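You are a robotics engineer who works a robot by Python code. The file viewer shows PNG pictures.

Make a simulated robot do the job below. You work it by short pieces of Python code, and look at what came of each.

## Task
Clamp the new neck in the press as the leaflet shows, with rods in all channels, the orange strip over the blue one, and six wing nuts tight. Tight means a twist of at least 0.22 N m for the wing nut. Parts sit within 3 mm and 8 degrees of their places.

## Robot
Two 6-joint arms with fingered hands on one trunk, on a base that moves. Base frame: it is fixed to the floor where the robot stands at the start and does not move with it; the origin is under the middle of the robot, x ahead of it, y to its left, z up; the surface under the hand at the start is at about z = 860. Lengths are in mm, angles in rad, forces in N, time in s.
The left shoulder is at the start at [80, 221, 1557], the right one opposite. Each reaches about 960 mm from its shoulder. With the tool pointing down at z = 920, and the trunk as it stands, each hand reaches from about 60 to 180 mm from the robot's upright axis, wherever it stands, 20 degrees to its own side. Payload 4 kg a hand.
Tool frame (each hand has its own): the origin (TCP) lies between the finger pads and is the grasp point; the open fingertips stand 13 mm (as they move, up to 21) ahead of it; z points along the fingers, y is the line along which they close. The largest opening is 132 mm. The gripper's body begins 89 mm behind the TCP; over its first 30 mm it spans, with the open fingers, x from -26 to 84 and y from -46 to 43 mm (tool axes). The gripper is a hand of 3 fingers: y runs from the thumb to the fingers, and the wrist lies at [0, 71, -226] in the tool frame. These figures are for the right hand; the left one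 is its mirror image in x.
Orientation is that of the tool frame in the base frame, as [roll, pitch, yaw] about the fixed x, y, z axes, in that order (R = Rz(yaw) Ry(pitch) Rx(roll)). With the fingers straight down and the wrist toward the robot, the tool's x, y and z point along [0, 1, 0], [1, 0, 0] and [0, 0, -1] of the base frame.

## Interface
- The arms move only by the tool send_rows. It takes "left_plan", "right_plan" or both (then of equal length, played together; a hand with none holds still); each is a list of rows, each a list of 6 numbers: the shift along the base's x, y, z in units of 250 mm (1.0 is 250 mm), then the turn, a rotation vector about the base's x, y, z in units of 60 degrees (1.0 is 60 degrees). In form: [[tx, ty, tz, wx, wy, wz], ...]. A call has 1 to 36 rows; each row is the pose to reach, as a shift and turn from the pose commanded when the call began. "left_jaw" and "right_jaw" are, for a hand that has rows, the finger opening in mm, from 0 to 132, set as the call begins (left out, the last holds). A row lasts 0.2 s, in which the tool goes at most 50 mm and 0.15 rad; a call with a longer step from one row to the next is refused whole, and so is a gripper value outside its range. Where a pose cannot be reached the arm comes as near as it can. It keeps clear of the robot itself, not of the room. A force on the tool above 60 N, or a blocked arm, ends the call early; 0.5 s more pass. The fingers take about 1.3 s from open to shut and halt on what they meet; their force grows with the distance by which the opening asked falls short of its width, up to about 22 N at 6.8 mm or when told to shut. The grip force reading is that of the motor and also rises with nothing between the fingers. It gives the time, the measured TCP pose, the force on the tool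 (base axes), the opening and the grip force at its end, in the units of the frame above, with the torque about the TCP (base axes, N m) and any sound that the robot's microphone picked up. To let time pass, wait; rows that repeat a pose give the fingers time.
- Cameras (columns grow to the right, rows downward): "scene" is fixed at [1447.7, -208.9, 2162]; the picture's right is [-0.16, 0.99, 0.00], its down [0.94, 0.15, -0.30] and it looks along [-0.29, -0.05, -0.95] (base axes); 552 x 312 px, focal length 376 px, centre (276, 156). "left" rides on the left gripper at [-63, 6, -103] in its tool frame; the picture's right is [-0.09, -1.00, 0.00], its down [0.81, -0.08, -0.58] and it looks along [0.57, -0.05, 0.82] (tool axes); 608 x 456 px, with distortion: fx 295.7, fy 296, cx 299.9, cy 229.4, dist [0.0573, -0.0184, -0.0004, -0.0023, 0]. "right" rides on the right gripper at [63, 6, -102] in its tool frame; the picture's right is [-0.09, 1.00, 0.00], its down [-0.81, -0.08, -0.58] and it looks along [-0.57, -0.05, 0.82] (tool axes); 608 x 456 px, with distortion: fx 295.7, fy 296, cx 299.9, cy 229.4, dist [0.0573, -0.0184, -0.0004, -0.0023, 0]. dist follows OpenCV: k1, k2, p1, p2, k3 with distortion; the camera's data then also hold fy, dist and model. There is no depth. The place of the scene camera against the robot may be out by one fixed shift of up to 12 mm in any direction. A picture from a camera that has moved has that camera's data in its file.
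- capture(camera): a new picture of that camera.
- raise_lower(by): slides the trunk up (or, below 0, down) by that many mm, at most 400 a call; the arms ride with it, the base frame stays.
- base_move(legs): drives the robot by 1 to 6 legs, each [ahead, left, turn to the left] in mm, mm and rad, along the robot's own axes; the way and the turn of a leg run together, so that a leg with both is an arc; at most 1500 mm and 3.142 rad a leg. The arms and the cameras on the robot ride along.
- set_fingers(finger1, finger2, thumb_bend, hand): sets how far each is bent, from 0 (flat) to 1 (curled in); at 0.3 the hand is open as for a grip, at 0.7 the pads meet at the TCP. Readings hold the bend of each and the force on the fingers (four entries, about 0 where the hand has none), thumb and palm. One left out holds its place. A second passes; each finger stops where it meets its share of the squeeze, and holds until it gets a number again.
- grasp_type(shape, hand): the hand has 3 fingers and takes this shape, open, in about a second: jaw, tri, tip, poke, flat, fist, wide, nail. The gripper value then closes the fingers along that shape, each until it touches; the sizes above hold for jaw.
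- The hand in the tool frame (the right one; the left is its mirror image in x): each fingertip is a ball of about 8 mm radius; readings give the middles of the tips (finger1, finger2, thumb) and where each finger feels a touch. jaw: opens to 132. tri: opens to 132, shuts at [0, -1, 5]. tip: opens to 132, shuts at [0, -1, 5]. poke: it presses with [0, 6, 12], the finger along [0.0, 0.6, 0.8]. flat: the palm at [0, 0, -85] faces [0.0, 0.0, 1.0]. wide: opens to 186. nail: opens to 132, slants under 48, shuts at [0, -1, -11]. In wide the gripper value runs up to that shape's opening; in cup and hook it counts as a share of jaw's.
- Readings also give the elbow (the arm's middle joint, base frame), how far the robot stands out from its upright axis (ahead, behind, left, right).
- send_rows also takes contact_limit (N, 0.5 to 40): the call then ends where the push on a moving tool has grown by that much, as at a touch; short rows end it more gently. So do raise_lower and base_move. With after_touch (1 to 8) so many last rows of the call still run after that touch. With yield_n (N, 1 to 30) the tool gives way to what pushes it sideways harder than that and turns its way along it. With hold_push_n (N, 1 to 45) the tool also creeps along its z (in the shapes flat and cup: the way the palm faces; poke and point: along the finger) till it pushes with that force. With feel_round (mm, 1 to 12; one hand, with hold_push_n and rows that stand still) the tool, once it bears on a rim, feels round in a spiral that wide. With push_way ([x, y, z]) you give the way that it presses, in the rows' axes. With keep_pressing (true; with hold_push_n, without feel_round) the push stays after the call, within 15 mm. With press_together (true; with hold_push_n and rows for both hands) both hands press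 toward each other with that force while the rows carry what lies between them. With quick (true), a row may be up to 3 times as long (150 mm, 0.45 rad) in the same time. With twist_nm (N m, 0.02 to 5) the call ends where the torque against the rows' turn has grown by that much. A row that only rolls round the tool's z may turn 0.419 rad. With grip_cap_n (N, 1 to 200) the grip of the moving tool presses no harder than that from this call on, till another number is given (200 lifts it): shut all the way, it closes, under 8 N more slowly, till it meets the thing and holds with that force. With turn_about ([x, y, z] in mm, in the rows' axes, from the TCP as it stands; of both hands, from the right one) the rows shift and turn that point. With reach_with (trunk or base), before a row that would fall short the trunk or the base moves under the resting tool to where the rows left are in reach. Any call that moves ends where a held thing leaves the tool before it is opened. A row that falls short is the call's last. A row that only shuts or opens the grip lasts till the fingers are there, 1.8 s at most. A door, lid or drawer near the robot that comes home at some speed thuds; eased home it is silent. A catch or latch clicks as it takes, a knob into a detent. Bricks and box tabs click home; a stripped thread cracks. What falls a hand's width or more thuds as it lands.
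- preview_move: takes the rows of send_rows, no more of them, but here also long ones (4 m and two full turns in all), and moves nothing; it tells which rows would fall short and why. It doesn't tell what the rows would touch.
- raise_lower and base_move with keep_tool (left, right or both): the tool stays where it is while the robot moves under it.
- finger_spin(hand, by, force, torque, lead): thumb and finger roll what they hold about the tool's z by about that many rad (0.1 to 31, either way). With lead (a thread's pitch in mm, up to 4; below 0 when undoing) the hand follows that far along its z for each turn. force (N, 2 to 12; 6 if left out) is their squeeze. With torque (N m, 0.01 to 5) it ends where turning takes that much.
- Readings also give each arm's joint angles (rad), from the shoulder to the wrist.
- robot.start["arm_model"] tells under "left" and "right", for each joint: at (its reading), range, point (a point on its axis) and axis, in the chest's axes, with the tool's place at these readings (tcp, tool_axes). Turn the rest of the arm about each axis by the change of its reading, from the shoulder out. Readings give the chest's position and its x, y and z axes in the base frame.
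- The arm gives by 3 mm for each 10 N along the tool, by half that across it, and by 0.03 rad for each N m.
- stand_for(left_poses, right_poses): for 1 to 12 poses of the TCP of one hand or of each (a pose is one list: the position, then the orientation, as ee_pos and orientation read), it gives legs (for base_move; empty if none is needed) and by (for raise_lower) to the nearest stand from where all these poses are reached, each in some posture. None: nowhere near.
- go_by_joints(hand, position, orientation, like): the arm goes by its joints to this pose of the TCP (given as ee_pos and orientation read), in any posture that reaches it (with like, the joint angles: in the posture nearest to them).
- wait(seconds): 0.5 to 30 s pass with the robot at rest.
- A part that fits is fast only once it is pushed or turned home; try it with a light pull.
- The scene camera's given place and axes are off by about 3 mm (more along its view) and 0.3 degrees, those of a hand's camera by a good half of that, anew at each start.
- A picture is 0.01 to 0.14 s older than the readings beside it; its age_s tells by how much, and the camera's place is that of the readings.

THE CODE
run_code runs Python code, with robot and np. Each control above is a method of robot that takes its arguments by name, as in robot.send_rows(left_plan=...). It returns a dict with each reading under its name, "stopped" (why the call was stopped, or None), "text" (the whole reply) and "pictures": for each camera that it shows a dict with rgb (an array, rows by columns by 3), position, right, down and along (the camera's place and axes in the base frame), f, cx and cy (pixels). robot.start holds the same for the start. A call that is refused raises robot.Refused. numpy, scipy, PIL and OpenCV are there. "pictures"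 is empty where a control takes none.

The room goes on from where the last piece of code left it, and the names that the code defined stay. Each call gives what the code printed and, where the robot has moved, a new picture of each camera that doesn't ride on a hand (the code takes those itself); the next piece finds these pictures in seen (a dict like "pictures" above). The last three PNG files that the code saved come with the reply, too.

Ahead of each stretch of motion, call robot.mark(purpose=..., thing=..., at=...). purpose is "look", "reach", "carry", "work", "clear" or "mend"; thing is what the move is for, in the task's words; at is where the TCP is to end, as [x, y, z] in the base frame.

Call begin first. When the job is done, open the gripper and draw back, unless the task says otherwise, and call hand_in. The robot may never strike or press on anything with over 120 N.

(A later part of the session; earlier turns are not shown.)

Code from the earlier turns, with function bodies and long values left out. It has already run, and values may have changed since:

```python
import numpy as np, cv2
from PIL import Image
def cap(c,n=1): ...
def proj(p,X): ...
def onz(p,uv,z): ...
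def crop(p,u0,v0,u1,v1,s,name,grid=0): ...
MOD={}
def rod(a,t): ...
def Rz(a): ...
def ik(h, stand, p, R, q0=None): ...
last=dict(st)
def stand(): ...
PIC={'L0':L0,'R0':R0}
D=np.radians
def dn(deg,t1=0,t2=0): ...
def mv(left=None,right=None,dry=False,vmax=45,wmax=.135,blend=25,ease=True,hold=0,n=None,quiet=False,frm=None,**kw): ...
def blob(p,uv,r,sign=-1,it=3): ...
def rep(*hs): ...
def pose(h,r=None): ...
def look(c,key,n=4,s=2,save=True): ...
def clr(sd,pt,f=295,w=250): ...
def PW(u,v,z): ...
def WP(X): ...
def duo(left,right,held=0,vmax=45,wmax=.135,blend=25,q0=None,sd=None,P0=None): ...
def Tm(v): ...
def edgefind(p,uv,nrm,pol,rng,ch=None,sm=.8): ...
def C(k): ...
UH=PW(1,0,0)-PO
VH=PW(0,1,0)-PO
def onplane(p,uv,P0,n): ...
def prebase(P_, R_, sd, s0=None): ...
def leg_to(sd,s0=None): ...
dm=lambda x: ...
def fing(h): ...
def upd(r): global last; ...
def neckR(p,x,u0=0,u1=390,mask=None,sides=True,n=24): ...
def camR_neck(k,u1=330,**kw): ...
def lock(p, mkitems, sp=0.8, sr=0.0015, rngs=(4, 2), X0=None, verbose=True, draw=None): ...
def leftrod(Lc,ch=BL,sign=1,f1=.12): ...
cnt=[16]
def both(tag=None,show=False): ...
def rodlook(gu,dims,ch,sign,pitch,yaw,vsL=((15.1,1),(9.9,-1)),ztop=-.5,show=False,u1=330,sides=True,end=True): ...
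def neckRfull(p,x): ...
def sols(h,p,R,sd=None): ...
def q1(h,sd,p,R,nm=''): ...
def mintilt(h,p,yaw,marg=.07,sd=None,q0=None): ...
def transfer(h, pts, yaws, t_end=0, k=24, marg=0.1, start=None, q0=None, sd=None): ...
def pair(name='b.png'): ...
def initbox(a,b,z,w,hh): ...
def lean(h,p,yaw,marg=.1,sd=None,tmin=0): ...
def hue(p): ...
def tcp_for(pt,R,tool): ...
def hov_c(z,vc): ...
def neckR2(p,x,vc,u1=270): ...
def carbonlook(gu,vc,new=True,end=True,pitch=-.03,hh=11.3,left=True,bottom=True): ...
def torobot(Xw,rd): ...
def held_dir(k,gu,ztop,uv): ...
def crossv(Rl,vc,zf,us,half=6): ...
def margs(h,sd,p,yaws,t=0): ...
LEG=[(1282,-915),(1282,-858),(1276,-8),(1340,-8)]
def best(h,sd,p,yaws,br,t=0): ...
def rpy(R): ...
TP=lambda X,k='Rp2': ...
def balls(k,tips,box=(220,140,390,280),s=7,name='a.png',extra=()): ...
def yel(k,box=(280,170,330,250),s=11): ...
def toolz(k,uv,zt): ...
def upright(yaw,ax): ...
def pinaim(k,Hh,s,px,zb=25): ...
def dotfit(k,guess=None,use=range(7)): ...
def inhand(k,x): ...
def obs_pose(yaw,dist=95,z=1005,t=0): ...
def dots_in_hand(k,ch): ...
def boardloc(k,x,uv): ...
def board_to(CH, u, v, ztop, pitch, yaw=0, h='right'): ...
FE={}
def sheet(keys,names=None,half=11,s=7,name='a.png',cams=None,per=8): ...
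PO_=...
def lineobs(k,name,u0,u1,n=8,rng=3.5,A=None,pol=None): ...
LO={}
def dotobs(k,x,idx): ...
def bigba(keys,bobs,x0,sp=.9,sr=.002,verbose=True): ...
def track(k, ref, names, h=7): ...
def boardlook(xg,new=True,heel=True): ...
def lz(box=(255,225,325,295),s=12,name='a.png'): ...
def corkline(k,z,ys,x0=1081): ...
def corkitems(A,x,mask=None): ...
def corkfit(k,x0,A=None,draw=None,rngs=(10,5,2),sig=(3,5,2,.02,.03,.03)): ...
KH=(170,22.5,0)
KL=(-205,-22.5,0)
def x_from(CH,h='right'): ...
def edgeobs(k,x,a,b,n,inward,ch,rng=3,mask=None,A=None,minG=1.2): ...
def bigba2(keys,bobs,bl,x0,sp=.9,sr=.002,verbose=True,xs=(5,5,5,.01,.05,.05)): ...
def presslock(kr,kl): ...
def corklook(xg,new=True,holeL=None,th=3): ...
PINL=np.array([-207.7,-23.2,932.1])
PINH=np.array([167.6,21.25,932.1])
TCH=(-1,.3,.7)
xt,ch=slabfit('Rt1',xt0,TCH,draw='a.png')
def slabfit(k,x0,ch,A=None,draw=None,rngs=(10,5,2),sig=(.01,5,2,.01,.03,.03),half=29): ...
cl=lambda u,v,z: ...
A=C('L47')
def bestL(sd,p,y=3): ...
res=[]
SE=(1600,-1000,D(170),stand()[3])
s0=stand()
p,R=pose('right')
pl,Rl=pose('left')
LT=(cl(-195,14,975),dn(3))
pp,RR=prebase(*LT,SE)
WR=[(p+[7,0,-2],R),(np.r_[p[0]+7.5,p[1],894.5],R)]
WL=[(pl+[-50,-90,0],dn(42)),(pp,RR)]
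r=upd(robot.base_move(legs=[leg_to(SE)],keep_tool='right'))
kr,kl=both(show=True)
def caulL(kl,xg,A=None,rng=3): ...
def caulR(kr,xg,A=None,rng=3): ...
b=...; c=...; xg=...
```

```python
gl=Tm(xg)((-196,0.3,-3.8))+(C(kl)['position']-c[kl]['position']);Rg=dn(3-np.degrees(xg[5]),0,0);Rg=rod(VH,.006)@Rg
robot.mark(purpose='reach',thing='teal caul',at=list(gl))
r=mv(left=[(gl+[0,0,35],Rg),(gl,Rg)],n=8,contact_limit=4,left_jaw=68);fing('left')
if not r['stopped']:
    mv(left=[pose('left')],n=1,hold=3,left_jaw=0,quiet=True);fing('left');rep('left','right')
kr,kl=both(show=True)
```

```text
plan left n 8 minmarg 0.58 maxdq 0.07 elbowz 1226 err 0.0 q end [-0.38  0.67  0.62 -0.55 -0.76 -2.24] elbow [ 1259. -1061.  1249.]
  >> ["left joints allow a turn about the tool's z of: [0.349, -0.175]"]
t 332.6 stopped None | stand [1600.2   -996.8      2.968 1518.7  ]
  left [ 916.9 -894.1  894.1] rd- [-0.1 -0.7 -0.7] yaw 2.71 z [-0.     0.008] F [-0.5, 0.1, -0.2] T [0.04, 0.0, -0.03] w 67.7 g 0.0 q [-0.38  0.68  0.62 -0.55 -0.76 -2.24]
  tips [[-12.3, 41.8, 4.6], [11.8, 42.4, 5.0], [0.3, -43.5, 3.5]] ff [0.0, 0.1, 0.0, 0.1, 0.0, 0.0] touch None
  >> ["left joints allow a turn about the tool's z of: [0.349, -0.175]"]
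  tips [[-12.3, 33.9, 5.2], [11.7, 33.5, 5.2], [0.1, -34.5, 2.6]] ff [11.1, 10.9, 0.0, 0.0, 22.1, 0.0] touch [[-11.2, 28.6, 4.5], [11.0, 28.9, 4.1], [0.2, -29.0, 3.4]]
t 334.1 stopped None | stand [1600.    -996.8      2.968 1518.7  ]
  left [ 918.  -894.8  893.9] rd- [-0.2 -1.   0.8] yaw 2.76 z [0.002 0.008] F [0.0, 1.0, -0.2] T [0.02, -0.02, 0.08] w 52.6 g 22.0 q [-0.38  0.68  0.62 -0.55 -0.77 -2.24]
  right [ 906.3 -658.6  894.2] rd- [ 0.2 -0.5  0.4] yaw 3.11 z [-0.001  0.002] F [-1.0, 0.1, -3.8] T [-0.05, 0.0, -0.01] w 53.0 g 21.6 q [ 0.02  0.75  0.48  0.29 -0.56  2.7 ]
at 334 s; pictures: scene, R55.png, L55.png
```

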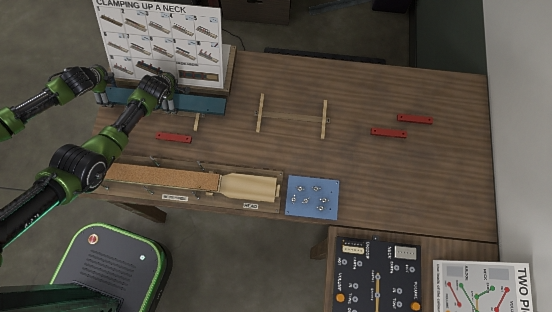

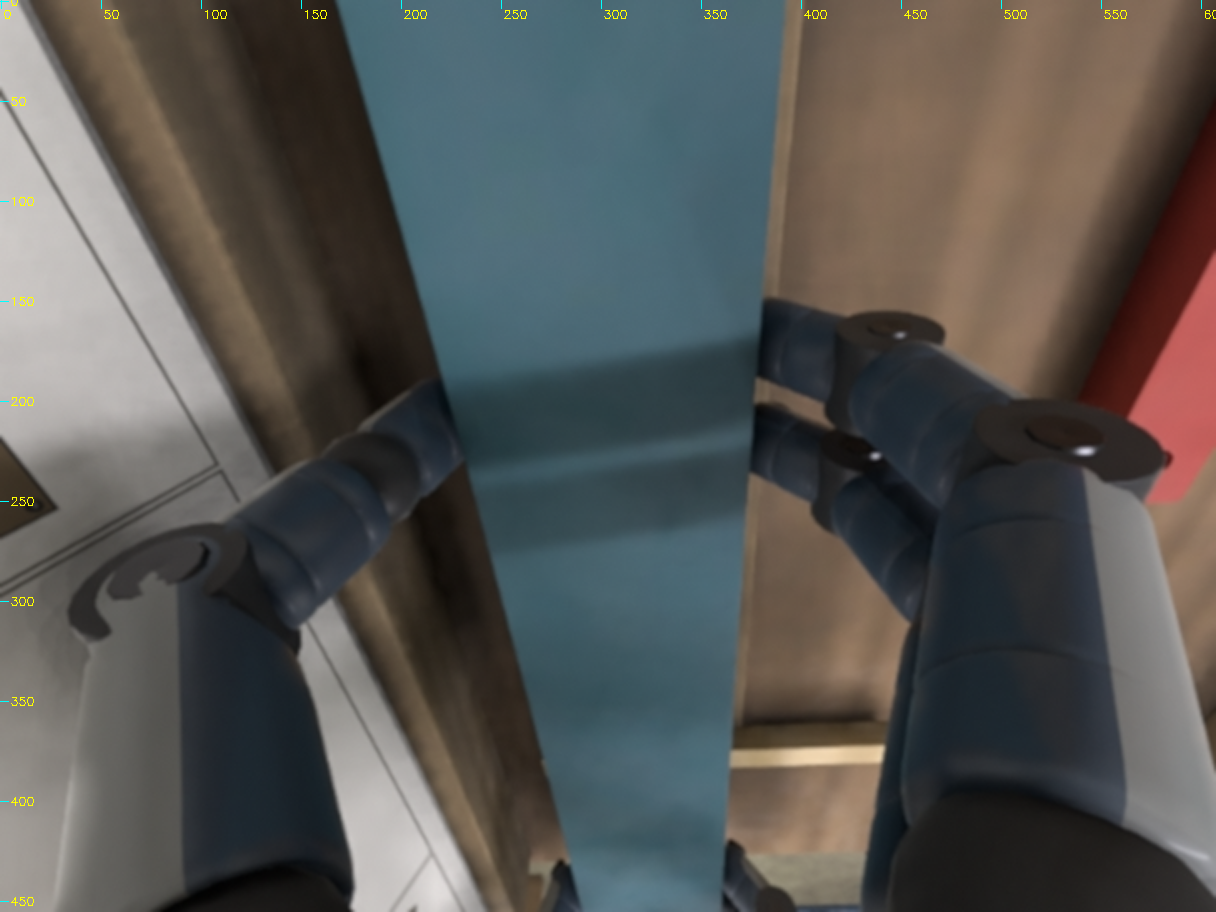

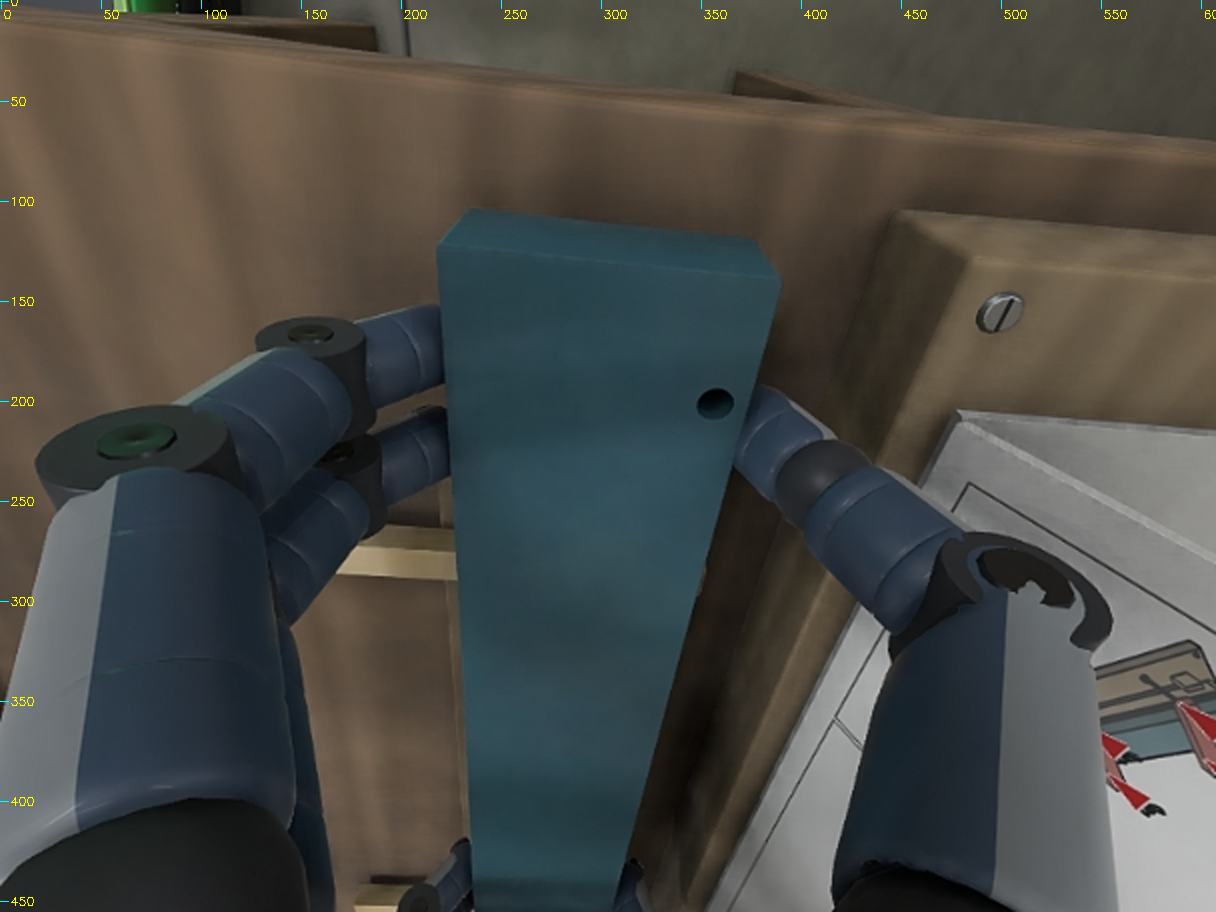

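```python
def caulL(kl,xg,A=None,rng=3):
    A=A or C(kl)
    bl=sum([edgeobs(kl,xg,(a,s*29,0),(b,s*29,0),n,(0,-s,0),TCH,rng,None,A) for s in(1,-1) for a,b,n in ((-228,-220,4),(-168,10,30))],[])
    r_=3*296/np.linalg.norm(Tm(xg)(KL)-A['position'])*1.1
    return [(KL,HOLEPX if HOLEPX is not None else blob(PIC[kl],proj(A,Tm(xg)(KL)),r_,-1,5))],bl
from scipy.ndimage import label as cclabel
def ellipse_c(k,uv,r):
    g=PIC[k]['rgbf'].mean(2);an=np.linspace(0,2*np.pi,32,endpoint=False);pts=[]
    for _ in range(2):
        pts=[]
        for a in an:
            nr=np.array([np.cos(a),np.sin(a)]);t,gv=edgefind(PIC[k],np.array(uv)+r*nr,nr,1,r*.35);
            if gv>1:pts.append(np.array(uv)+(r+t)*nr)
        (cx,cy),(a_,b_),_=cv2.fitEllipse(np.array(pts,np.float32));uv=(cx,cy)
    print('  ellipse',np.round([cx,cy,a_,b_],2));return np.array(uv)
HOLEPX=ellipse_c(kl,(357.2,201.5),8.3);c={kr:C(kr),kl:C(kl)}
for rng in(5,2):
    b,bl=caulL(kl,xg,c[kl],rng);c,xg=bigba2([kr,kl],{kl:b},{kl:bl,kr:caulR(kr,xg,c[kr],rng)},xg)
print(xg.round(4));A=c[kl]
for uv in((235,104),(377,119)):print((WP(onplane(A,uv,Tm(xg)((-230,0,0)),UH))-WP(Tm(xg)((-230,0,0)))).round(1))
TH=23.0
def rigid2(x_now,x_to):
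    f0,f1=Tm(x_now),Tm(x_to);E=np.eye(3);M0=(f0(E)-f0(np.zeros(3))).T;M1=(f1(E)-f1(np.zeros(3))).T;Rr=M1@M0.T;o={}
    for h in('left','right'):p,R=pose(h);o[h]=(f1(np.zeros(3))+Rr@(p-f0(np.zeros(3))),Rr@R)
    return o
XT=np.array([(PINL[0]+205+PINH[0]-170)/2,(PINL[1]+PINH[1])/2,0,0,.008,(PINH[1]-PINL[1]-45)/375]);print(XT)
T=rigid2(xg,XT+[0,0,932.1+5+TH+1.6,0,0,0]);W={}
for h in T:
    p,R=pose(h);W[h]=[(p+[6,0,35],R),(p+[70,6,118],R),(T[h][0]+[0,0,55],T[h][1]),T[h]];print(h,WP(T[h][0]).round(1))
duo(W['left'],W['right']);mv(**W,dry=True,vmax=36,blend=18)
```

```text
ellipse [357.21 201.64  15.04  18.48]
{('R55', 'e'): 0.19, ('L55', 'b'): 0.08, ('L55', 'e'): 0.11}
{('R55', 'e'): 0.19, ('L55', 'b'): 0.05, ('L55', 'e'): 0.1}
[ -24.9365 -294.0163  897.9142   -0.0007    0.0032    0.0022]
[  0.   27.5 -23.7]
[ -0.  -28.6 -22.8]
[-2.55       -0.975       0.          0.          0.008      -0.00146667]
left [-198.2   -1.2  956.8]
right [ 38.3  -1.4 958.2]
  arms clearance (98, 10, 'wr', 'fore')
  plan left n 13 minmarg 0.48 maxdq 0.22 elbowz 1146 err 0.0 q end [-0.86  0.05  1.74 -0.6  -1.44 -2.07] elbow [ 1454. -1151.  1146.]
  plan right n 13 minmarg 0.16 maxdq 0.26 elbowz 1142 err 0.0 q end [ 0.29 -0.14  1.95  0.35 -1.19  2.59] elbow [1573. -772. 1142.]
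dry ok True
at 334 s; pictures: scene
```

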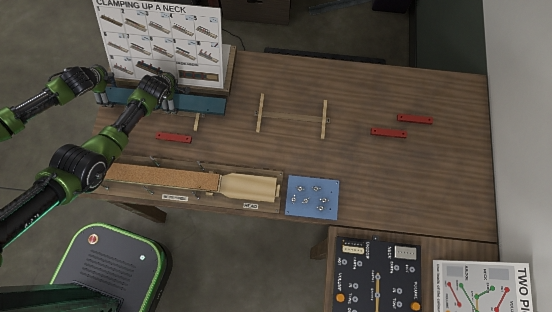

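```python
robot.mark(purpose='carry',thing='teal caul',at=list(PW(38.3,-1.4,940)))
mv(**W,vmax=26,blend=16);fing('left');fing('right')
kr,kl=both(show=True)
```

```text
plan left n 18 minmarg 0.46 maxdq 0.17 elbowz 1146 err 0.0 q end [-0.86  0.05  1.74 -0.6  -1.44 -2.07] elbow [ 1454. -1151.  1146.]
  plan right n 18 minmarg 0.16 maxdq 0.20 elbowz 1142 err 0.0 q end [ 0.29 -0.14  1.95  0.35 -1.19  2.59] elbow [1573. -772. 1142.]
  >> ["left joints allow a turn about the tool's z of: [0.698, -0.873]", "right joints allow a turn about the tool's z of: [0.175, -1.396]"]
t 338.3 stopped None | stand [1603.2   -999.2      2.968 1518.7  ]
  left [1211.6 -857.9  957.8] rd- [0.3 0.7 0.3] yaw 2.63 z [0.003 0.008] F [0.7, 1.7, -0.8] T [0.03, -0.12, 0.04] w 52.3 g 22.4 q [-0.86  0.06  1.73 -0.6  -1.44 -2.08]
  right [1199.4 -621.2  960.8] rd- [ 0.   1.4 -0. ] yaw 3.17 z [0.001 0.009] F [-0.5, -1.6, -3.2] T [-0.04, 0.13, -0.04] w 52.4 g 21.8 q [ 0.29 -0.13  1.95  0.34 -1.2   2.59]
  tips [[-12.3, 33.9, 5.2], [11.7, 33.5, 5.2], [0.1, -34.5, 2.6]] ff [11.1, 11.3, 0.1, 0.0, 22.4, 0.1] touch [[-11.5, 29.1, 5.4], [11.0, 28.9, 5.2], [0.2, -28.1, 2.8]]
  tips [[11.7, 33.9, 5.3], [-11.7, 34.5, 4.5], [-0.4, -35.4, 4.8]] ff [11.2, 10.1, 0.1, 0.0, 21.3, 0.0] touch [[11.9, 28.6, 4.7], [-11.1, 28.5, 5.2], [-0.2, -28.9, 3.6]]
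at 338 s; pictures: scene, R56.png, L56.png
```

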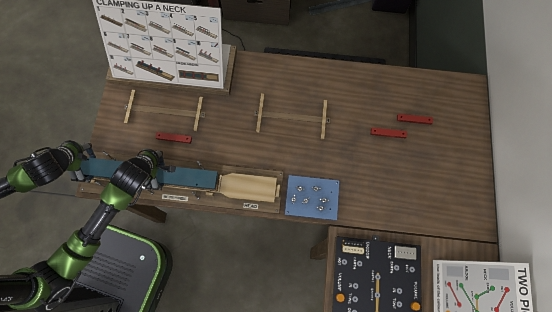

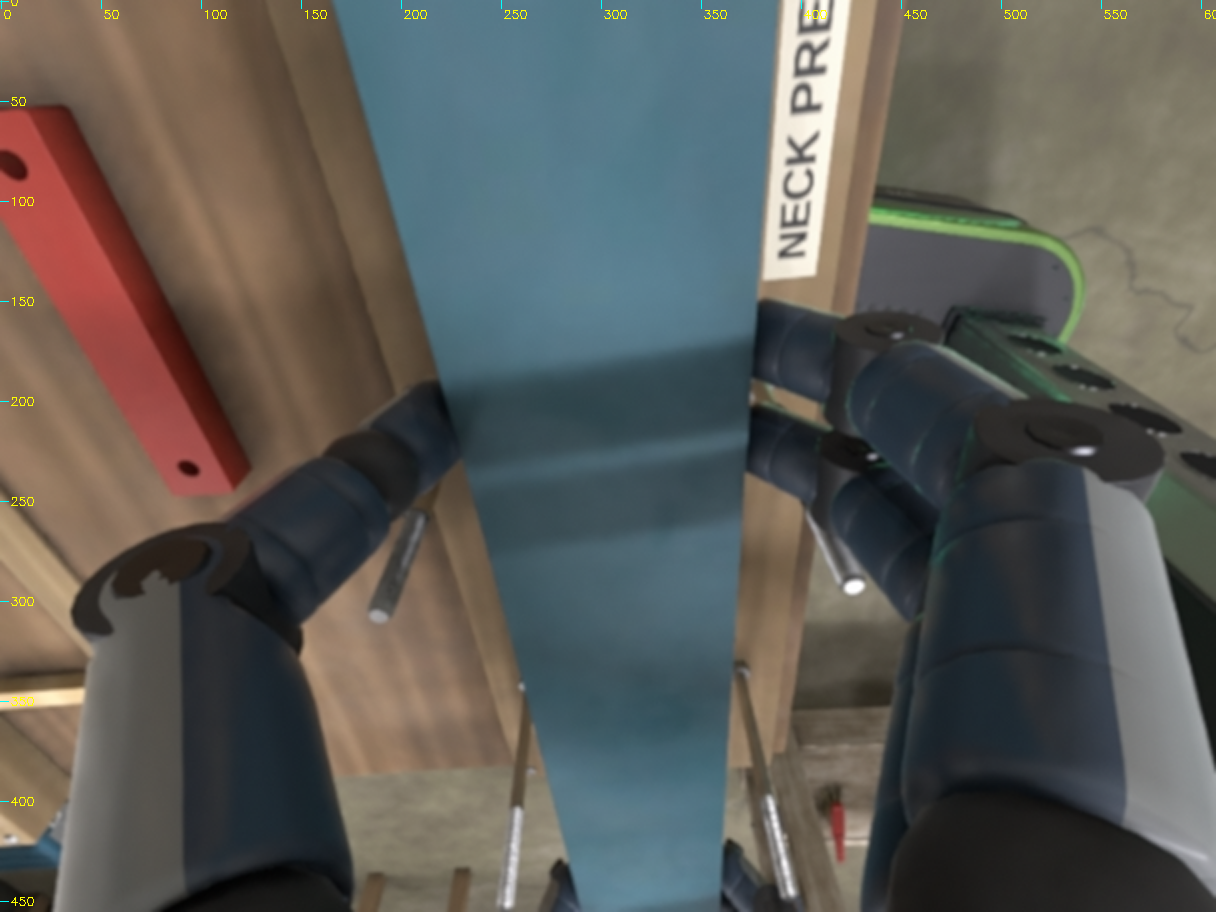

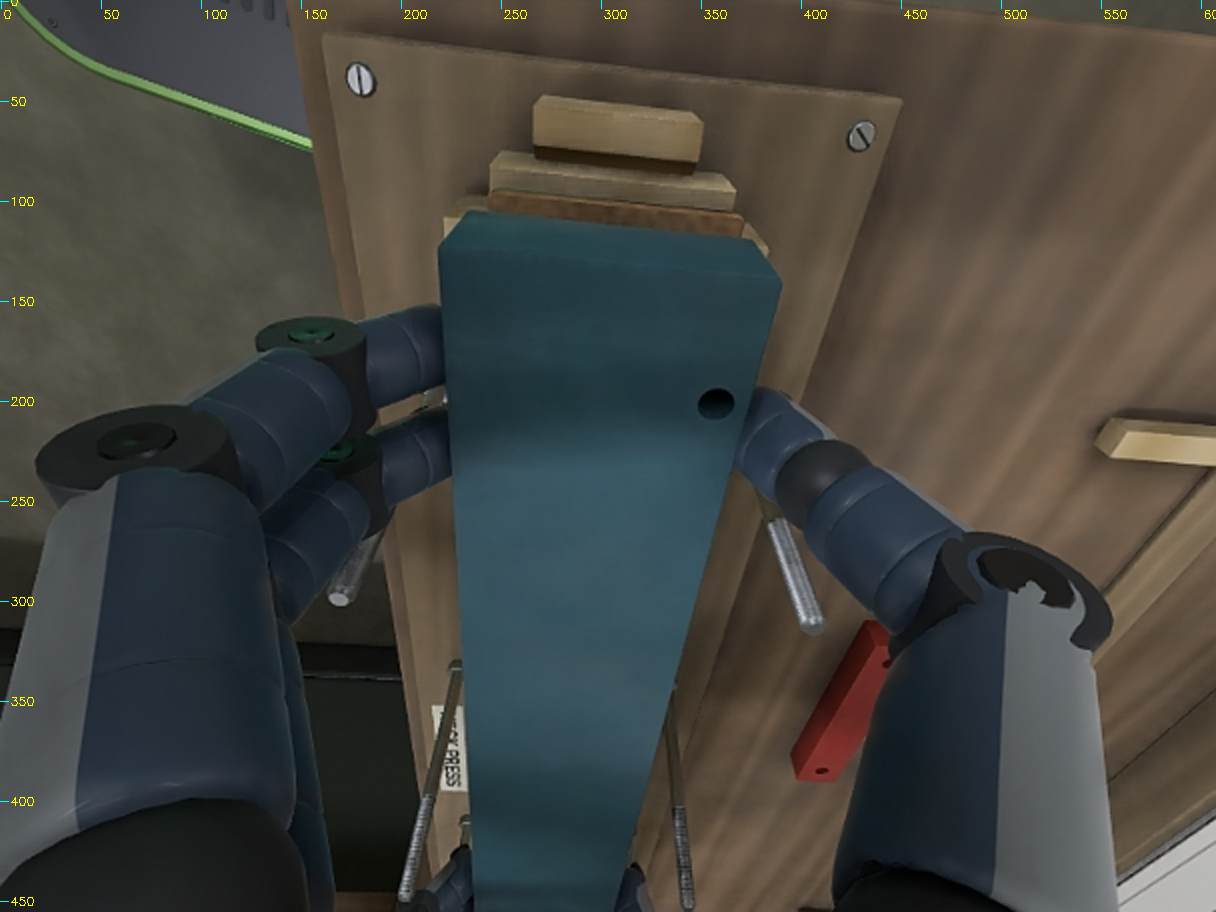

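```python
sheet([kl],names=['st-160f','st-160n','st0f','st0n','scn','scf','he1','he4','he2','he3','nkn','nkf','gn1'],name='a.png',half=12,s=7,per=7);sheet([kr],names=['st0f','st0n','st-160f','st-160n','bh'],name='b.png',half=12,s=7,per=5)
```

```text
at 338 s; pictures: a.png, b.png
```

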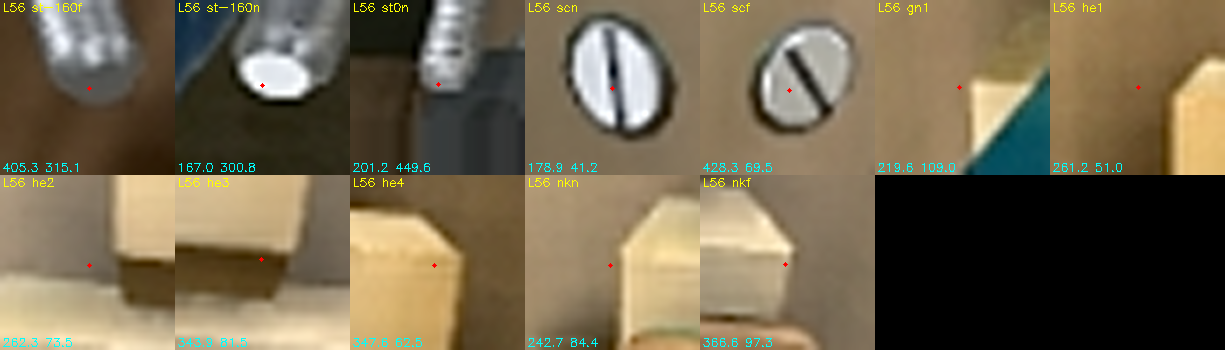

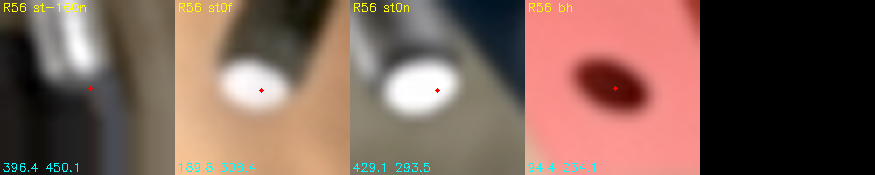

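```python
PO_[kl]={'st-160f':(406.2,314.2),'st-160n':(168.9,299.5),'st0n':(201.9,449.0),'scn':(179.8,39.5),'scf':(430.7,67.5),'gn1':(221.5,108.4),'nkn':(244.4,82.3),'nkf':(368.0,95.3)}
PO_[kr]={'st0f':(188.8,307.5),'st0n':(426.8,293.1),'bh':(93.8,233.8),'st-160n':(393.8,448.7)}
REF2={'R':(kr,None),'L':(kl,None)};TH=23.5
def caullook(xg,new=True):
    global HOLEPX
    kr,kl=both() if new else('R%d'%cnt[0],'L%d'%cnt[0])
    if kr!=REF2['R'][0]:
        PO_[kr]=track(kr,REF2['R'],list(PO_[REF2['R'][0]]),6);PO_[kl]=track(kl,REF2['L'],list(PO_[REF2['L'][0]]),6)
    c={kr:C(kr),kl:C(kl)};HOLEPX=ellipse_c(kl,HOLEPX,8.3)
    for rng in(6,2):
        LO[kr]=lineobs(kr,'l2',42,95,A=c[kr])+lineobs(kr,'pf',20,100,A=c[kr])+lineobs(kr,'pf',-120,-50,A=c[kr])
        b,bl=caulL(kl,xg,c[kl],rng);c,xg=bigba2([kr,kl],{kl:b},{kl:bl,kr:caulR(kr,xg,c[kr],rng)},xg,verbose=rng==2)
    f=Tm(xg);print('  feats',len(PO_[kr]),len(PO_[kl]),'caul',xg.round(4));print('  heel off',(WP(f((-205,-22.5,-TH)))-PINL).round(2),'head off',(WP(f((170,22.5,-TH)))-PINH).round(2));return xg,c
xc,cc=caullook(XT+[0,0,963,0,0,0],False)
```

```text
ellipse [357.57 201.67  15.12  18.34]
{('R56', 'p'): 0.84, ('R56', 'l'): 0.34, ('R56', 'e'): 0.22, ('L56', 'p'): 1.09, ('L56', 'b'): 0.35, ('L56', 'e'): 0.18}
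  feats 4 8 caul [ -2.5262   0.9336 963.6463   0.0033   0.0098   0.0006]
  heel off [0.43 1.59 5.96] head off [0.08 2.36 9.79]
at 338 s; pictures: none, as the robot has not moved
```

```python
xto=XT+[0,0,xc[2]-4,xc[3],0,0];xto[4]=xc[4]
T=rigid2(xc,xto);mv(left=[T['left']],right=[T['right']],n=3)
xc,cc=caullook(xto)
```

```text
plan left n 3 minmarg 0.57 maxdq 0.00 elbowz 1146 err 0.0 q end [-0.86  0.06  1.72 -0.6  -1.43 -2.08] elbow [ 1455. -1151.  1146.]
  plan right n 3 minmarg 0.41 maxdq 0.01 elbowz 1142 err 0.0 q end [ 0.29 -0.13  1.93  0.35 -1.19  2.59] elbow [1573. -773. 1142.]
  >> ["left joints allow a turn about the tool's z of: [0.698, -0.873]", "right joints allow a turn about the tool's z of: [0.349, -1.396]"]
t 339.9 stopped None | stand [1602.9   -999.       2.968 1518.7  ]
  left [1208.4 -856.7  953. ] rd- [-0.1  0.5  0.2] yaw 2.68 z [0.003 0.007] F [0.6, 0.2, -1.5] T [0.01, -0.15, 0.02] w 52.3 g 21.5 q [-0.86  0.06  1.71 -0.6  -1.42 -2.08]
  right [1197.  -621.3  955.8] rd- [0.8 0.8 0.5] yaw 3.14 z [0.   0.01] F [0.4, 0.0, -2.6] T [-0.05, 0.08, -0.02] w 52.4 g 22.1 q [ 0.29 -0.13  1.93  0.34 -1.19  2.59]
  ellipse [357.61 201.48  15.09  18.26]
{('R57', 'p'): 0.17, ('R57', 'l'): 0.23, ('R57', 'e'): 0.23, ('L57', 'p'): 0.97, ('L57', 'b'): 0.24, ('L57', 'e'): 0.17}
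  feats 3 6 caul [ -1.961   -1.6377 958.976    0.0068   0.0103   0.0013]
  heel off [ 1.02 -1.03  1.11] head off [ 0.64 -0.02  5.28]
at 340 s; pictures: scene
```

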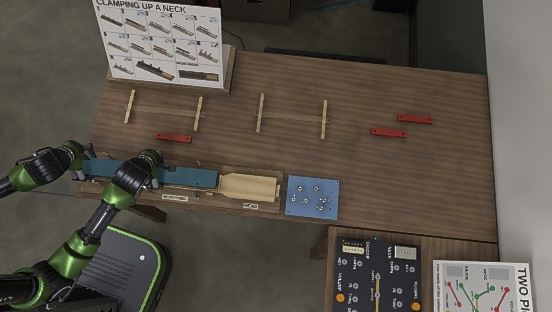

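```python
W={}
for h,dv in(('left',.75),('right',.3)):
    p,R=pose(h);q=p-.75*UH+dv*VH;W[h]=[(q+[0,0,.2],R),(q+[0,0,-3.6],R)]
mv(**W,n=4,blend=.2,contact_limit=2.5)
xc,cc=caullook(xc+[-.75,.4,-3.6,0,0,-.002])
```

```text
plan left n 4 minmarg 0.58 maxdq 0.00 elbowz 1147 err 0.0 q end [-0.86  0.06  1.7  -0.6  -1.42 -2.07] elbow [ 1455. -1150.  1147.]
  plan right n 4 minmarg 0.41 maxdq 0.00 elbowz 1142 err 0.0 q end [ 0.29 -0.14  1.92  0.34 -1.18  2.59] elbow [1574. -773. 1142.]
  >> ["left joints allow a turn about the tool's z of: [0.698, -0.873]", "right joints allow a turn about the tool's z of: [0.175, -1.396]"]
t 341.4 stopped None | stand [1602.9   -999.       2.968 1518.7  ]
  left [1210.2 -858.8  949.4] rd- [1.  0.6 0.7] yaw 2.80 z [0.003 0.007] F [0.1, -0.2, -0.4] T [0.05, -0.1, 0.09] w 52.3 g 22.0 q [-0.86  0.06  1.71 -0.61 -1.42 -2.07]
  right [1197.  -622.1  951.8] rd- [ 0.3  0.5 -0.1] yaw 3.32 z [-0.001  0.008] F [0.0, -0.8, -2.7] T [-0.02, 0.08, 0.04] w 52.6 g 22.4 q [ 0.29 -0.13  1.92  0.35 -1.18  2.58]
  ellipse [357.67 201.27  15.09  18.33]
{('R58', 'p'): 0.33, ('R58', 'l'): 0.25, ('R58', 'e'): 0.22, ('L58', 'p'): 1.67, ('L58', 'b'): 0.21, ('L58', 'e'): 0.15}
  feats 3 7 caul [ -2.9584  -1.7427 954.8192   0.009    0.0109  -0.0045]
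  heel off [-0.09  0.09 -3.22] head off [-0.21 -1.05  1.28]
at 341 s; pictures: scene
```

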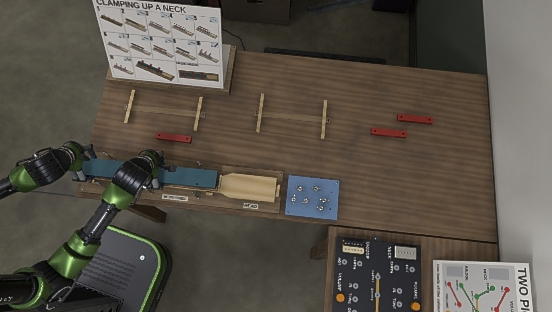

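```python
W={}
for h,dv in(('left',0),('right',.6)):
    p,R=pose(h);q=p+dv*VH;R=Rz(-.0015)@R;W[h]=[(q+[0,0,.1],R),(q+[0,0,-4.5],R)]
mv(**W,n=4,blend=.2,contact_limit=2.5)
xc,cc=caullook(xc+[0,.5,-4.5,0,0,.002])
```

```text
plan left n 4 minmarg 0.59 maxdq 0.00 elbowz 1146 err 0.0 q end [-0.86  0.06  1.7  -0.61 -1.41 -2.06] elbow [ 1456. -1152.  1146.]
  plan right n 4 minmarg 0.42 maxdq 0.00 elbowz 1142 err 0.0 q end [ 0.29 -0.14  1.91  0.35 -1.16  2.58] elbow [1575. -774. 1142.]
  >> ["left joints allow a turn about the tool's z of: [0.698, -1.047]", "right joints allow a turn about the tool's z of: [0.175, -1.396]"]
t 342.7 stopped None | stand [1602.9   -999.1      2.968 1518.7  ]
  left [1209.7 -857.9  945.5] rd- [ 0.7  0.9 -0.5] yaw 2.71 z [0.003 0.009] F [0.4, 0.2, -0.5] T [0.01, -0.1, 0.05] w 52.3 g 22.3 q [-0.86  0.06  1.7  -0.61 -1.4  -2.06]
  right [1197.8 -622.3  947.3] rd- [ 0.3  0.7 -0.4] yaw 3.22 z [-0.001  0.008] F [-0.7, -0.8, -4.0] T [-0.04, 0.07, -0.05] w 52.6 g 22.1 q [ 0.29 -0.14  1.91  0.35 -1.16  2.58]
  ellipse [357.61 201.56  15.09  18.31]
{('R59', 'p'): 0.19, ('R59', 'l'): 0.24, ('R59', 'e'): 0.18, ('L59', 'p'): 1.07, ('L59', 'b'): 0.22, ('L59', 'e'): 0.17}
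  feats 3 6 caul [ -2.8235  -1.0855 950.9517   0.012    0.0096   0.0007]
  heel off [ 0.13 -0.24 -6.88] head off [-0.22  0.56 -2.74]
at 343 s; pictures: scene
```

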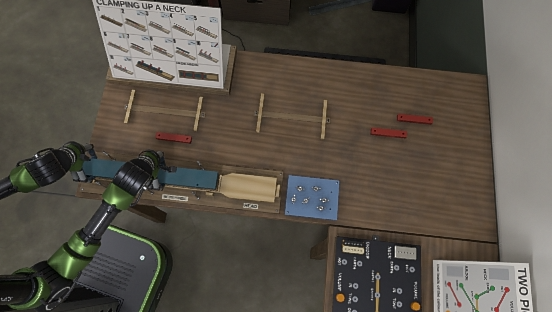

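```python
xm=np.array([-0.7,-0.1,947.5,xc[3],.004,0]);xe=np.array([-0.7,-0.1,942.3,xc[3]*.5,0,0])
T1=rigid2(xc,xm);T2=rigid2(xc,xe)
mv(left=[T1['left'],T2['left']],right=[T1['right'],T2['right']],n=7,blend=1,contact_limit=5)
xc,cc=caullook(xe+[0,0,1,0,0,0])
```

```text
plan left n 7 minmarg 0.60 maxdq 0.00 elbowz 1146 err 0.0 q end [-0.87  0.06  1.67 -0.62 -1.4  -2.05] elbow [ 1455. -1149.  1147.]
  plan right n 7 minmarg 0.43 maxdq 0.01 elbowz 1142 err 0.0 q end [ 0.31 -0.14  1.88  0.37 -1.14  2.55] elbow [1575. -774. 1142.]
  >> ["left joints allow a turn about the tool's z of: [0.698, -1.047]", "right joints allow a turn about the tool's z of: [0.349, -1.396]"]
t 344.4 stopped None | stand [1603.3   -999.3      2.968 1518.9  ]
  left [1210.8 -855.6  939.6] rd- [-0.5  0.7  0.7] yaw 2.78 z [-0.002  0.005] F [-0.6, -0.8, 2.2] T [-0.02, -0.15, 0.01] w 52.3 g 22.1 q [-0.87  0.06  1.67 -0.62 -1.4  -2.05]
  right [1198.4 -619.6  939.6] rd- [-0.2  0.6  0.1] yaw 3.27 z [-0.001 -0.002] F [-0.3, 0.2, -1.6] T [0.0, 0.03, -0.02] w 52.6 g 21.7 q [ 0.3  -0.13  1.88  0.37 -1.15  2.56]
  ellipse [358.   201.71  14.97  18.36]
{('R60', 'p'): 0.28, ('R60', 'l'): 0.27, ('R60', 'e'): 0.18, ('L60', 'p'): 0.97, ('L60', 'b'): 0.3, ('L60', 'e'): 0.13}
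  feats 2 4 caul [ -0.5835  -0.3901 943.4779   0.009    0.0004  -0.0011]
  heel off [  2.1    0.74 -12.41] head off [  1.85   0.89 -11.85]
at 344 s; pictures: scene
```

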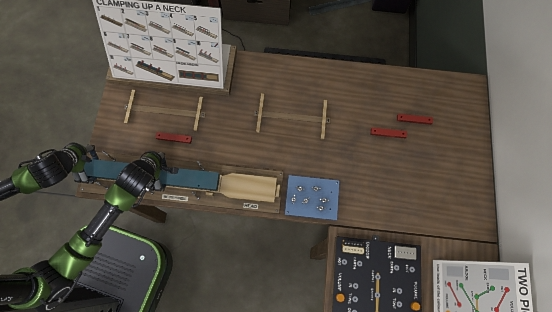

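```python
robot.mark(purpose='clear',thing='teal caul',at=list(pose('right')[0]+[0,0,70]))
mv(left=[pose('left')],right=[pose('right')],n=1,left_jaw=70,right_jaw=70,quiet=True);fing('left');fing('right')
xc,cc=caullook(xc)
s0=stand();park=np.r_[np.array(s0[:2])+Rz(s0[2])[:2,:2]@[330,400],1080]
pl,Rl=pose('left');p,R=pose('right');B3=np.array([1038.5,-636.4,925])
WL=[(pl+[0,-6,62],Rl),(pl+[0,-130,110],dn(22)),(park,dn(80))];WR=[(p+[0,0,62],R),(np.array([1085,-630,1002.]),dn(2)),(B3+[5,0,25],dn(1.8)),(B3,dn(1.8))]
duo(WL,WR);mv(left=WL,right=WR,dry=True,blend=14)
```

```text
>> ["left joints allow a turn about the tool's z of: [0.698, -1.047]", "right joints allow a turn about the tool's z of: [0.349, -1.396]"]
  tips [[-12.4, 42.5, 4.5], [12.6, 42.0, 4.6], [-0.2, -43.5, 3.9]] ff [0.1, 0.0, 0.0, 0.1, 0.1, 0.0] touch None
  tips [[11.9, 43.6, 5.3], [-11.8, 43.3, 5.1], [-0.3, -43.4, 4.1]] ff [0.0, 0.1, 0.1, 0.0, 0.0, 0.1] touch None
  ellipse [360.15 203.69  15.03  18.48]
{('R61', 'p'): 0.2, ('R61', 'l'): 0.3, ('R61', 'e'): 0.17, ('L61', 'p'): 1.31, ('L61', 'b'): 0.36, ('L61', 'e'): 0.16}
  feats 3 6 caul [ -0.715   -0.498  943.3283   0.0133   0.0001  -0.0012]
  heel off [  1.96   0.76 -12.6 ] head off [  1.71   0.86 -11.95]
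  arms clearance (100, 0, 'fore', 'fore')
  plan left n 14 minmarg 0.17 maxdq 0.16 elbowz 1142 err 0.0 q end [ 0.41 -0.18  2.36 -0.65 -1.79 -2.26] elbow [ 1516. -1195.  1143.]
  plan right n 14 minmarg 0.23 maxdq 0.08 elbowz 1142 err 0.0 q end [ 0.11  0.25  1.39  0.24 -0.98  2.76] elbow [1439. -731. 1164.]
dry ok True
at 346 s; pictures: scene
```

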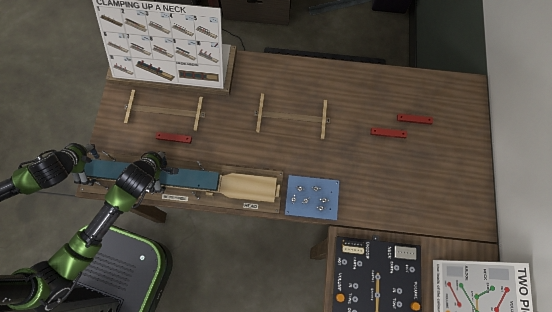

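```python
robot.mark(purpose='reach',thing='red bar',at=[1038.5,-636.4,877])
mv(left=WL,right=WR,blend=14)
look('right','Rr1');
```

```text
plan left n 14 minmarg 0.17 maxdq 0.16 elbowz 1142 err 0.0 q end [ 0.41 -0.18  2.36 -0.65 -1.79 -2.26] elbow [ 1516. -1195.  1143.]
  plan right n 14 minmarg 0.23 maxdq 0.08 elbowz 1142 err 0.0 q end [ 0.11  0.25  1.39  0.24 -0.98  2.76] elbow [1439. -731. 1164.]
  >> ["left joints allow a turn about the tool's z of: [0.698, -0.349]", "right joints allow a turn about the tool's z of: [0.175, -5.76]"]
t 350.1 stopped None | stand [1602.7   -999.4      2.968 1519.7  ]
  left [ 1208.8 -1335.5  1080.7] rd- [0.2 0.8 0.1] yaw 80.24 z [ 0.009 -0.004] F [-0.5, 0.1, -0.7] T [-0.02, -0.02, 0.01] w 69.0 g 0.0 q [ 0.4  -0.18  2.35 -0.66 -1.81 -2.25]
  right [1039.4 -635.6  925.3] rd- [-0.4  0.5 -0.5] yaw 1.73 z [ 0.004 -0.002] F [0.5, -0.2, -0.4] T [0.01, 0.02, -0.03] w 68.9 g 0.1 q [ 0.12  0.25  1.39  0.24 -0.99  2.76]
at 350 s; pictures: scene, Rr1.png
```

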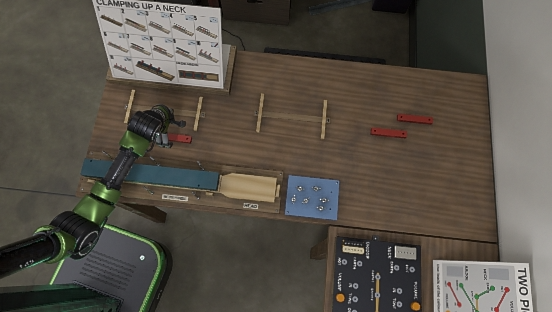

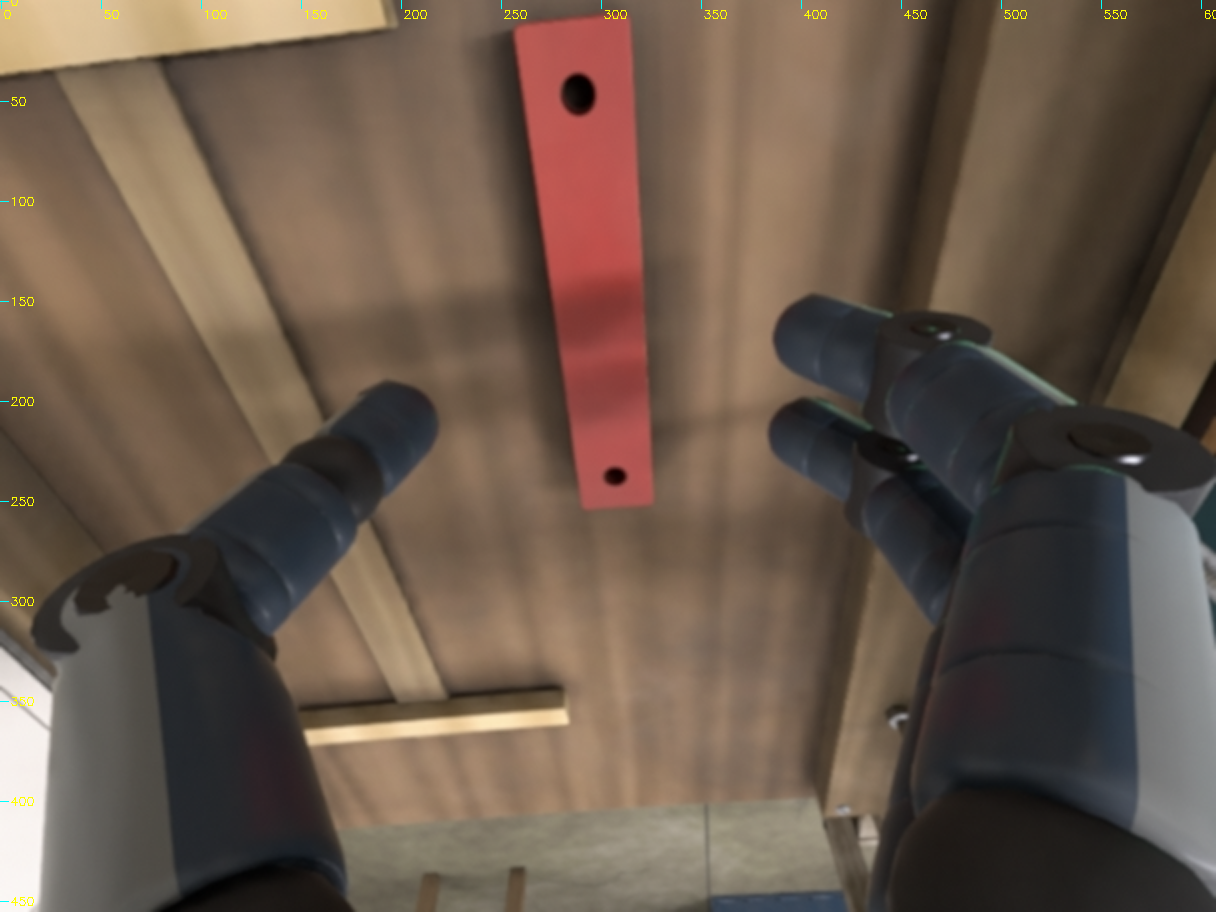

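```python
import inspect
rep('right')
print(FE)
```

```text
t 350.1 stopped None | stand [1602.7   -999.4      2.968 1519.7  ]
  right [1039.4 -635.6  925.3] rd- [-0.4  0.5 -0.5] yaw 1.73 z [ 0.004 -0.002] F [0.5, -0.2, -0.4] T [0.01, 0.02, -0.03] w 68.9 g 0.1 q [ 0.12  0.25  1.39  0.24 -0.99  2.76]
{'st-160f': (np.float64(-159.7726882821939), np.float64(-52.044413140519055), np.float64(974.3964970947261)), 'st-160n': (np.float64(-159.66135372557275), np.float64(52.277769323078886), np.float64(974.6077471008775)), 'st0f': (np.float64(-0.2088666966559539), np.float64(-51.93707660958587), np.float64(974.3929596315505)), 'st0n': (np.float64(-0.15134711066249593), np.float64(52.12824053333817), np.float64(974.4913817921722)), 'st160f': (np.float64(160.05440476763593), np.float64(-51.694945064482795), np.float64(973.9873767299191)), 'st160n': (np.float64(160.04059657076544), np.float64(52.08554737348283), np.float64(974.2054894722887)), 'scn': (np.float64(-245.82139263498416), np.float64(65.74453992012937), np.float64(878.6338217028888)), 'scf': (np.float64(-245.67271590522344), np.float64(-65.68154903116604), np.float64(878.8245415070952)), 'gn1': (np.float64(-221.97434272961334), np.float64(41.63029508078289), np.float64(904.3436457768163)), 'gn2': (np.float64(-197.85526440600248), np.float64(41.50240932379202), np.float64(904.216290185147)), 'gn3': (np.float64(-198.04369507057368), np.float64(33.539993816098914), np.float64(904.152127019063)), 'he1': (np.float64(-248.54154794579907), np.float64(21.229037307467884), np.float64(904.5)), 'he2': (np.float64(-239.65922806424982), np.float64(20.732997140627702), np.float64(903.8011929824162)), 'he3': (np.float64(-240.06763246815186), np.float64(-17.899775507214674), np.float64(904.4348420592522)), 'he4': (np.float64(-247.81701198182193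), np.float64(-18.2303580735348), np.float64(904.1021587510692)), 'gf1': (np.float64(-221.84667654349104), np.float64(-41.92169137006966), np.float64(904.15283033489)), 'nkn': (np.float64(-235.29382140507337), np.float64(28.97558273055303), np.float64(909.9886100518861)), 'nkf': (np.float64(-235.33552782941888), np.float64(-28.97133328161235), np.float64(909.9975978473618)), 'hL': (np.float64(-205.4917515573263), np.float64(-22.48030284048019), np.float64(909.9999568530769)), 'hH': (np.float64(169.66216941858573), np.float64(22.429344288839133), np.float64(909.998824991937)), 'bh': (np.float64(-20.65108320573013), np.float64(-161.5206820501197), np.float64(875.8066892404217)), 'lb1': (35.3, 51.5, 878.2), 'lb2': (35.3, 67.7, 878.2)}
at 350 s; pictures: none, as the robot has not moved
```

```python
Image.fromarray(PIC['Rr1']['rgb']).save('a.png')
s=cap('scene',3); Image.fromarray(cv2.resize(s['rgb'],None,fx=2,fy=2,interpolation=cv2.INTER_CUBIC)).save('b.png')
```

```text
at 350 s; pictures: a.png, b.png
```

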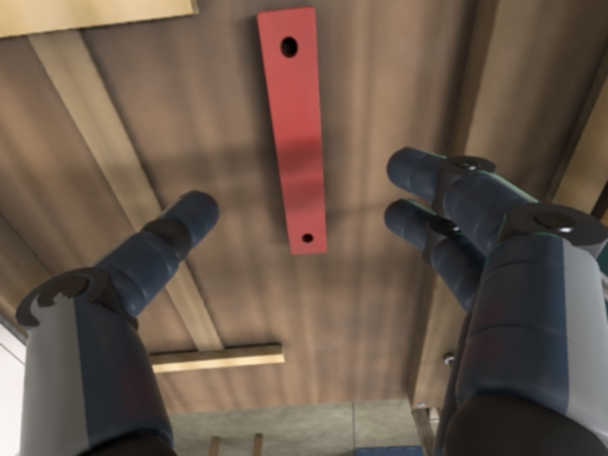

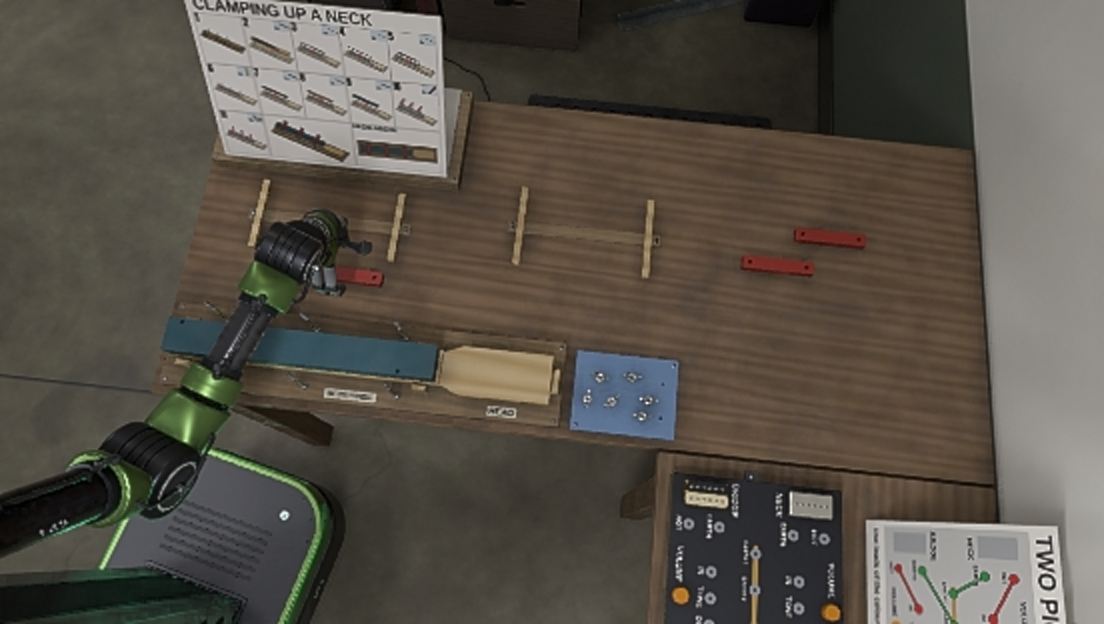

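```python
k='Rr1'
h1=ellipse_c(k,(289,47),9.5);h2=ellipse_c(k,(307.5,238.5),5)
for z in(874,875,876,877):
    a=onz(C(k),h1,z);b=onz(C(k),h2,z);print(z,a.round(1),b.round(1),np.linalg.norm(a-b).round(2),((a+b)/2).round(1),np.degrees(np.arctan2(*(a-b)[1::-1])).round(2))
crop(PIC[k],230,0,350,120,7,'a.png',10);crop(PIC[k],250,180,360,280,8,'b.png',10)
for uv in[(258,14),(315,8),(291.5,254),(326,251.5)]: print(onz(C(k),uv,875.5).round(1))
print(pose('right'))
```

```text
ellipse [288.65  46.86  16.9   20.72]
  ellipse [307.09 237.78   8.5   10.44]
874 [1037.9 -583.8  874. ] [1040.9 -688.3  874. ] 104.53 [1039.4 -636.1  874. ] 91.64
875 [1038.  -583.7  875. ] [1040.9 -687.5  875. ] 103.85 [1039.4 -635.6  875. ] 91.64
876 [1038.  -583.7  876. ] [1040.9 -686.8  876. ] 103.17 [1039.5 -635.2  876. ] 91.64
877 [1038.  -583.6  877. ] [1041. -686.  877.] 102.49 [1039.5 -634.8  877. ] 91.64
[1026.5 -571.9  875.5]
[1049.8 -571.3  875.5]
[1029.9 -700.   875.5]
[1052.9 -699.3  875.5]
(array([1039.36710331, -635.55516249,  925.34534406]), array([[-0.03022055,  0.99953359,  0.00439631],
       [ 0.99954181,  0.03022769, -0.00156545],
       [-0.00169761,  0.00434699, -0.99998911]]))
at 350 s; pictures: a.png, b.png
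```

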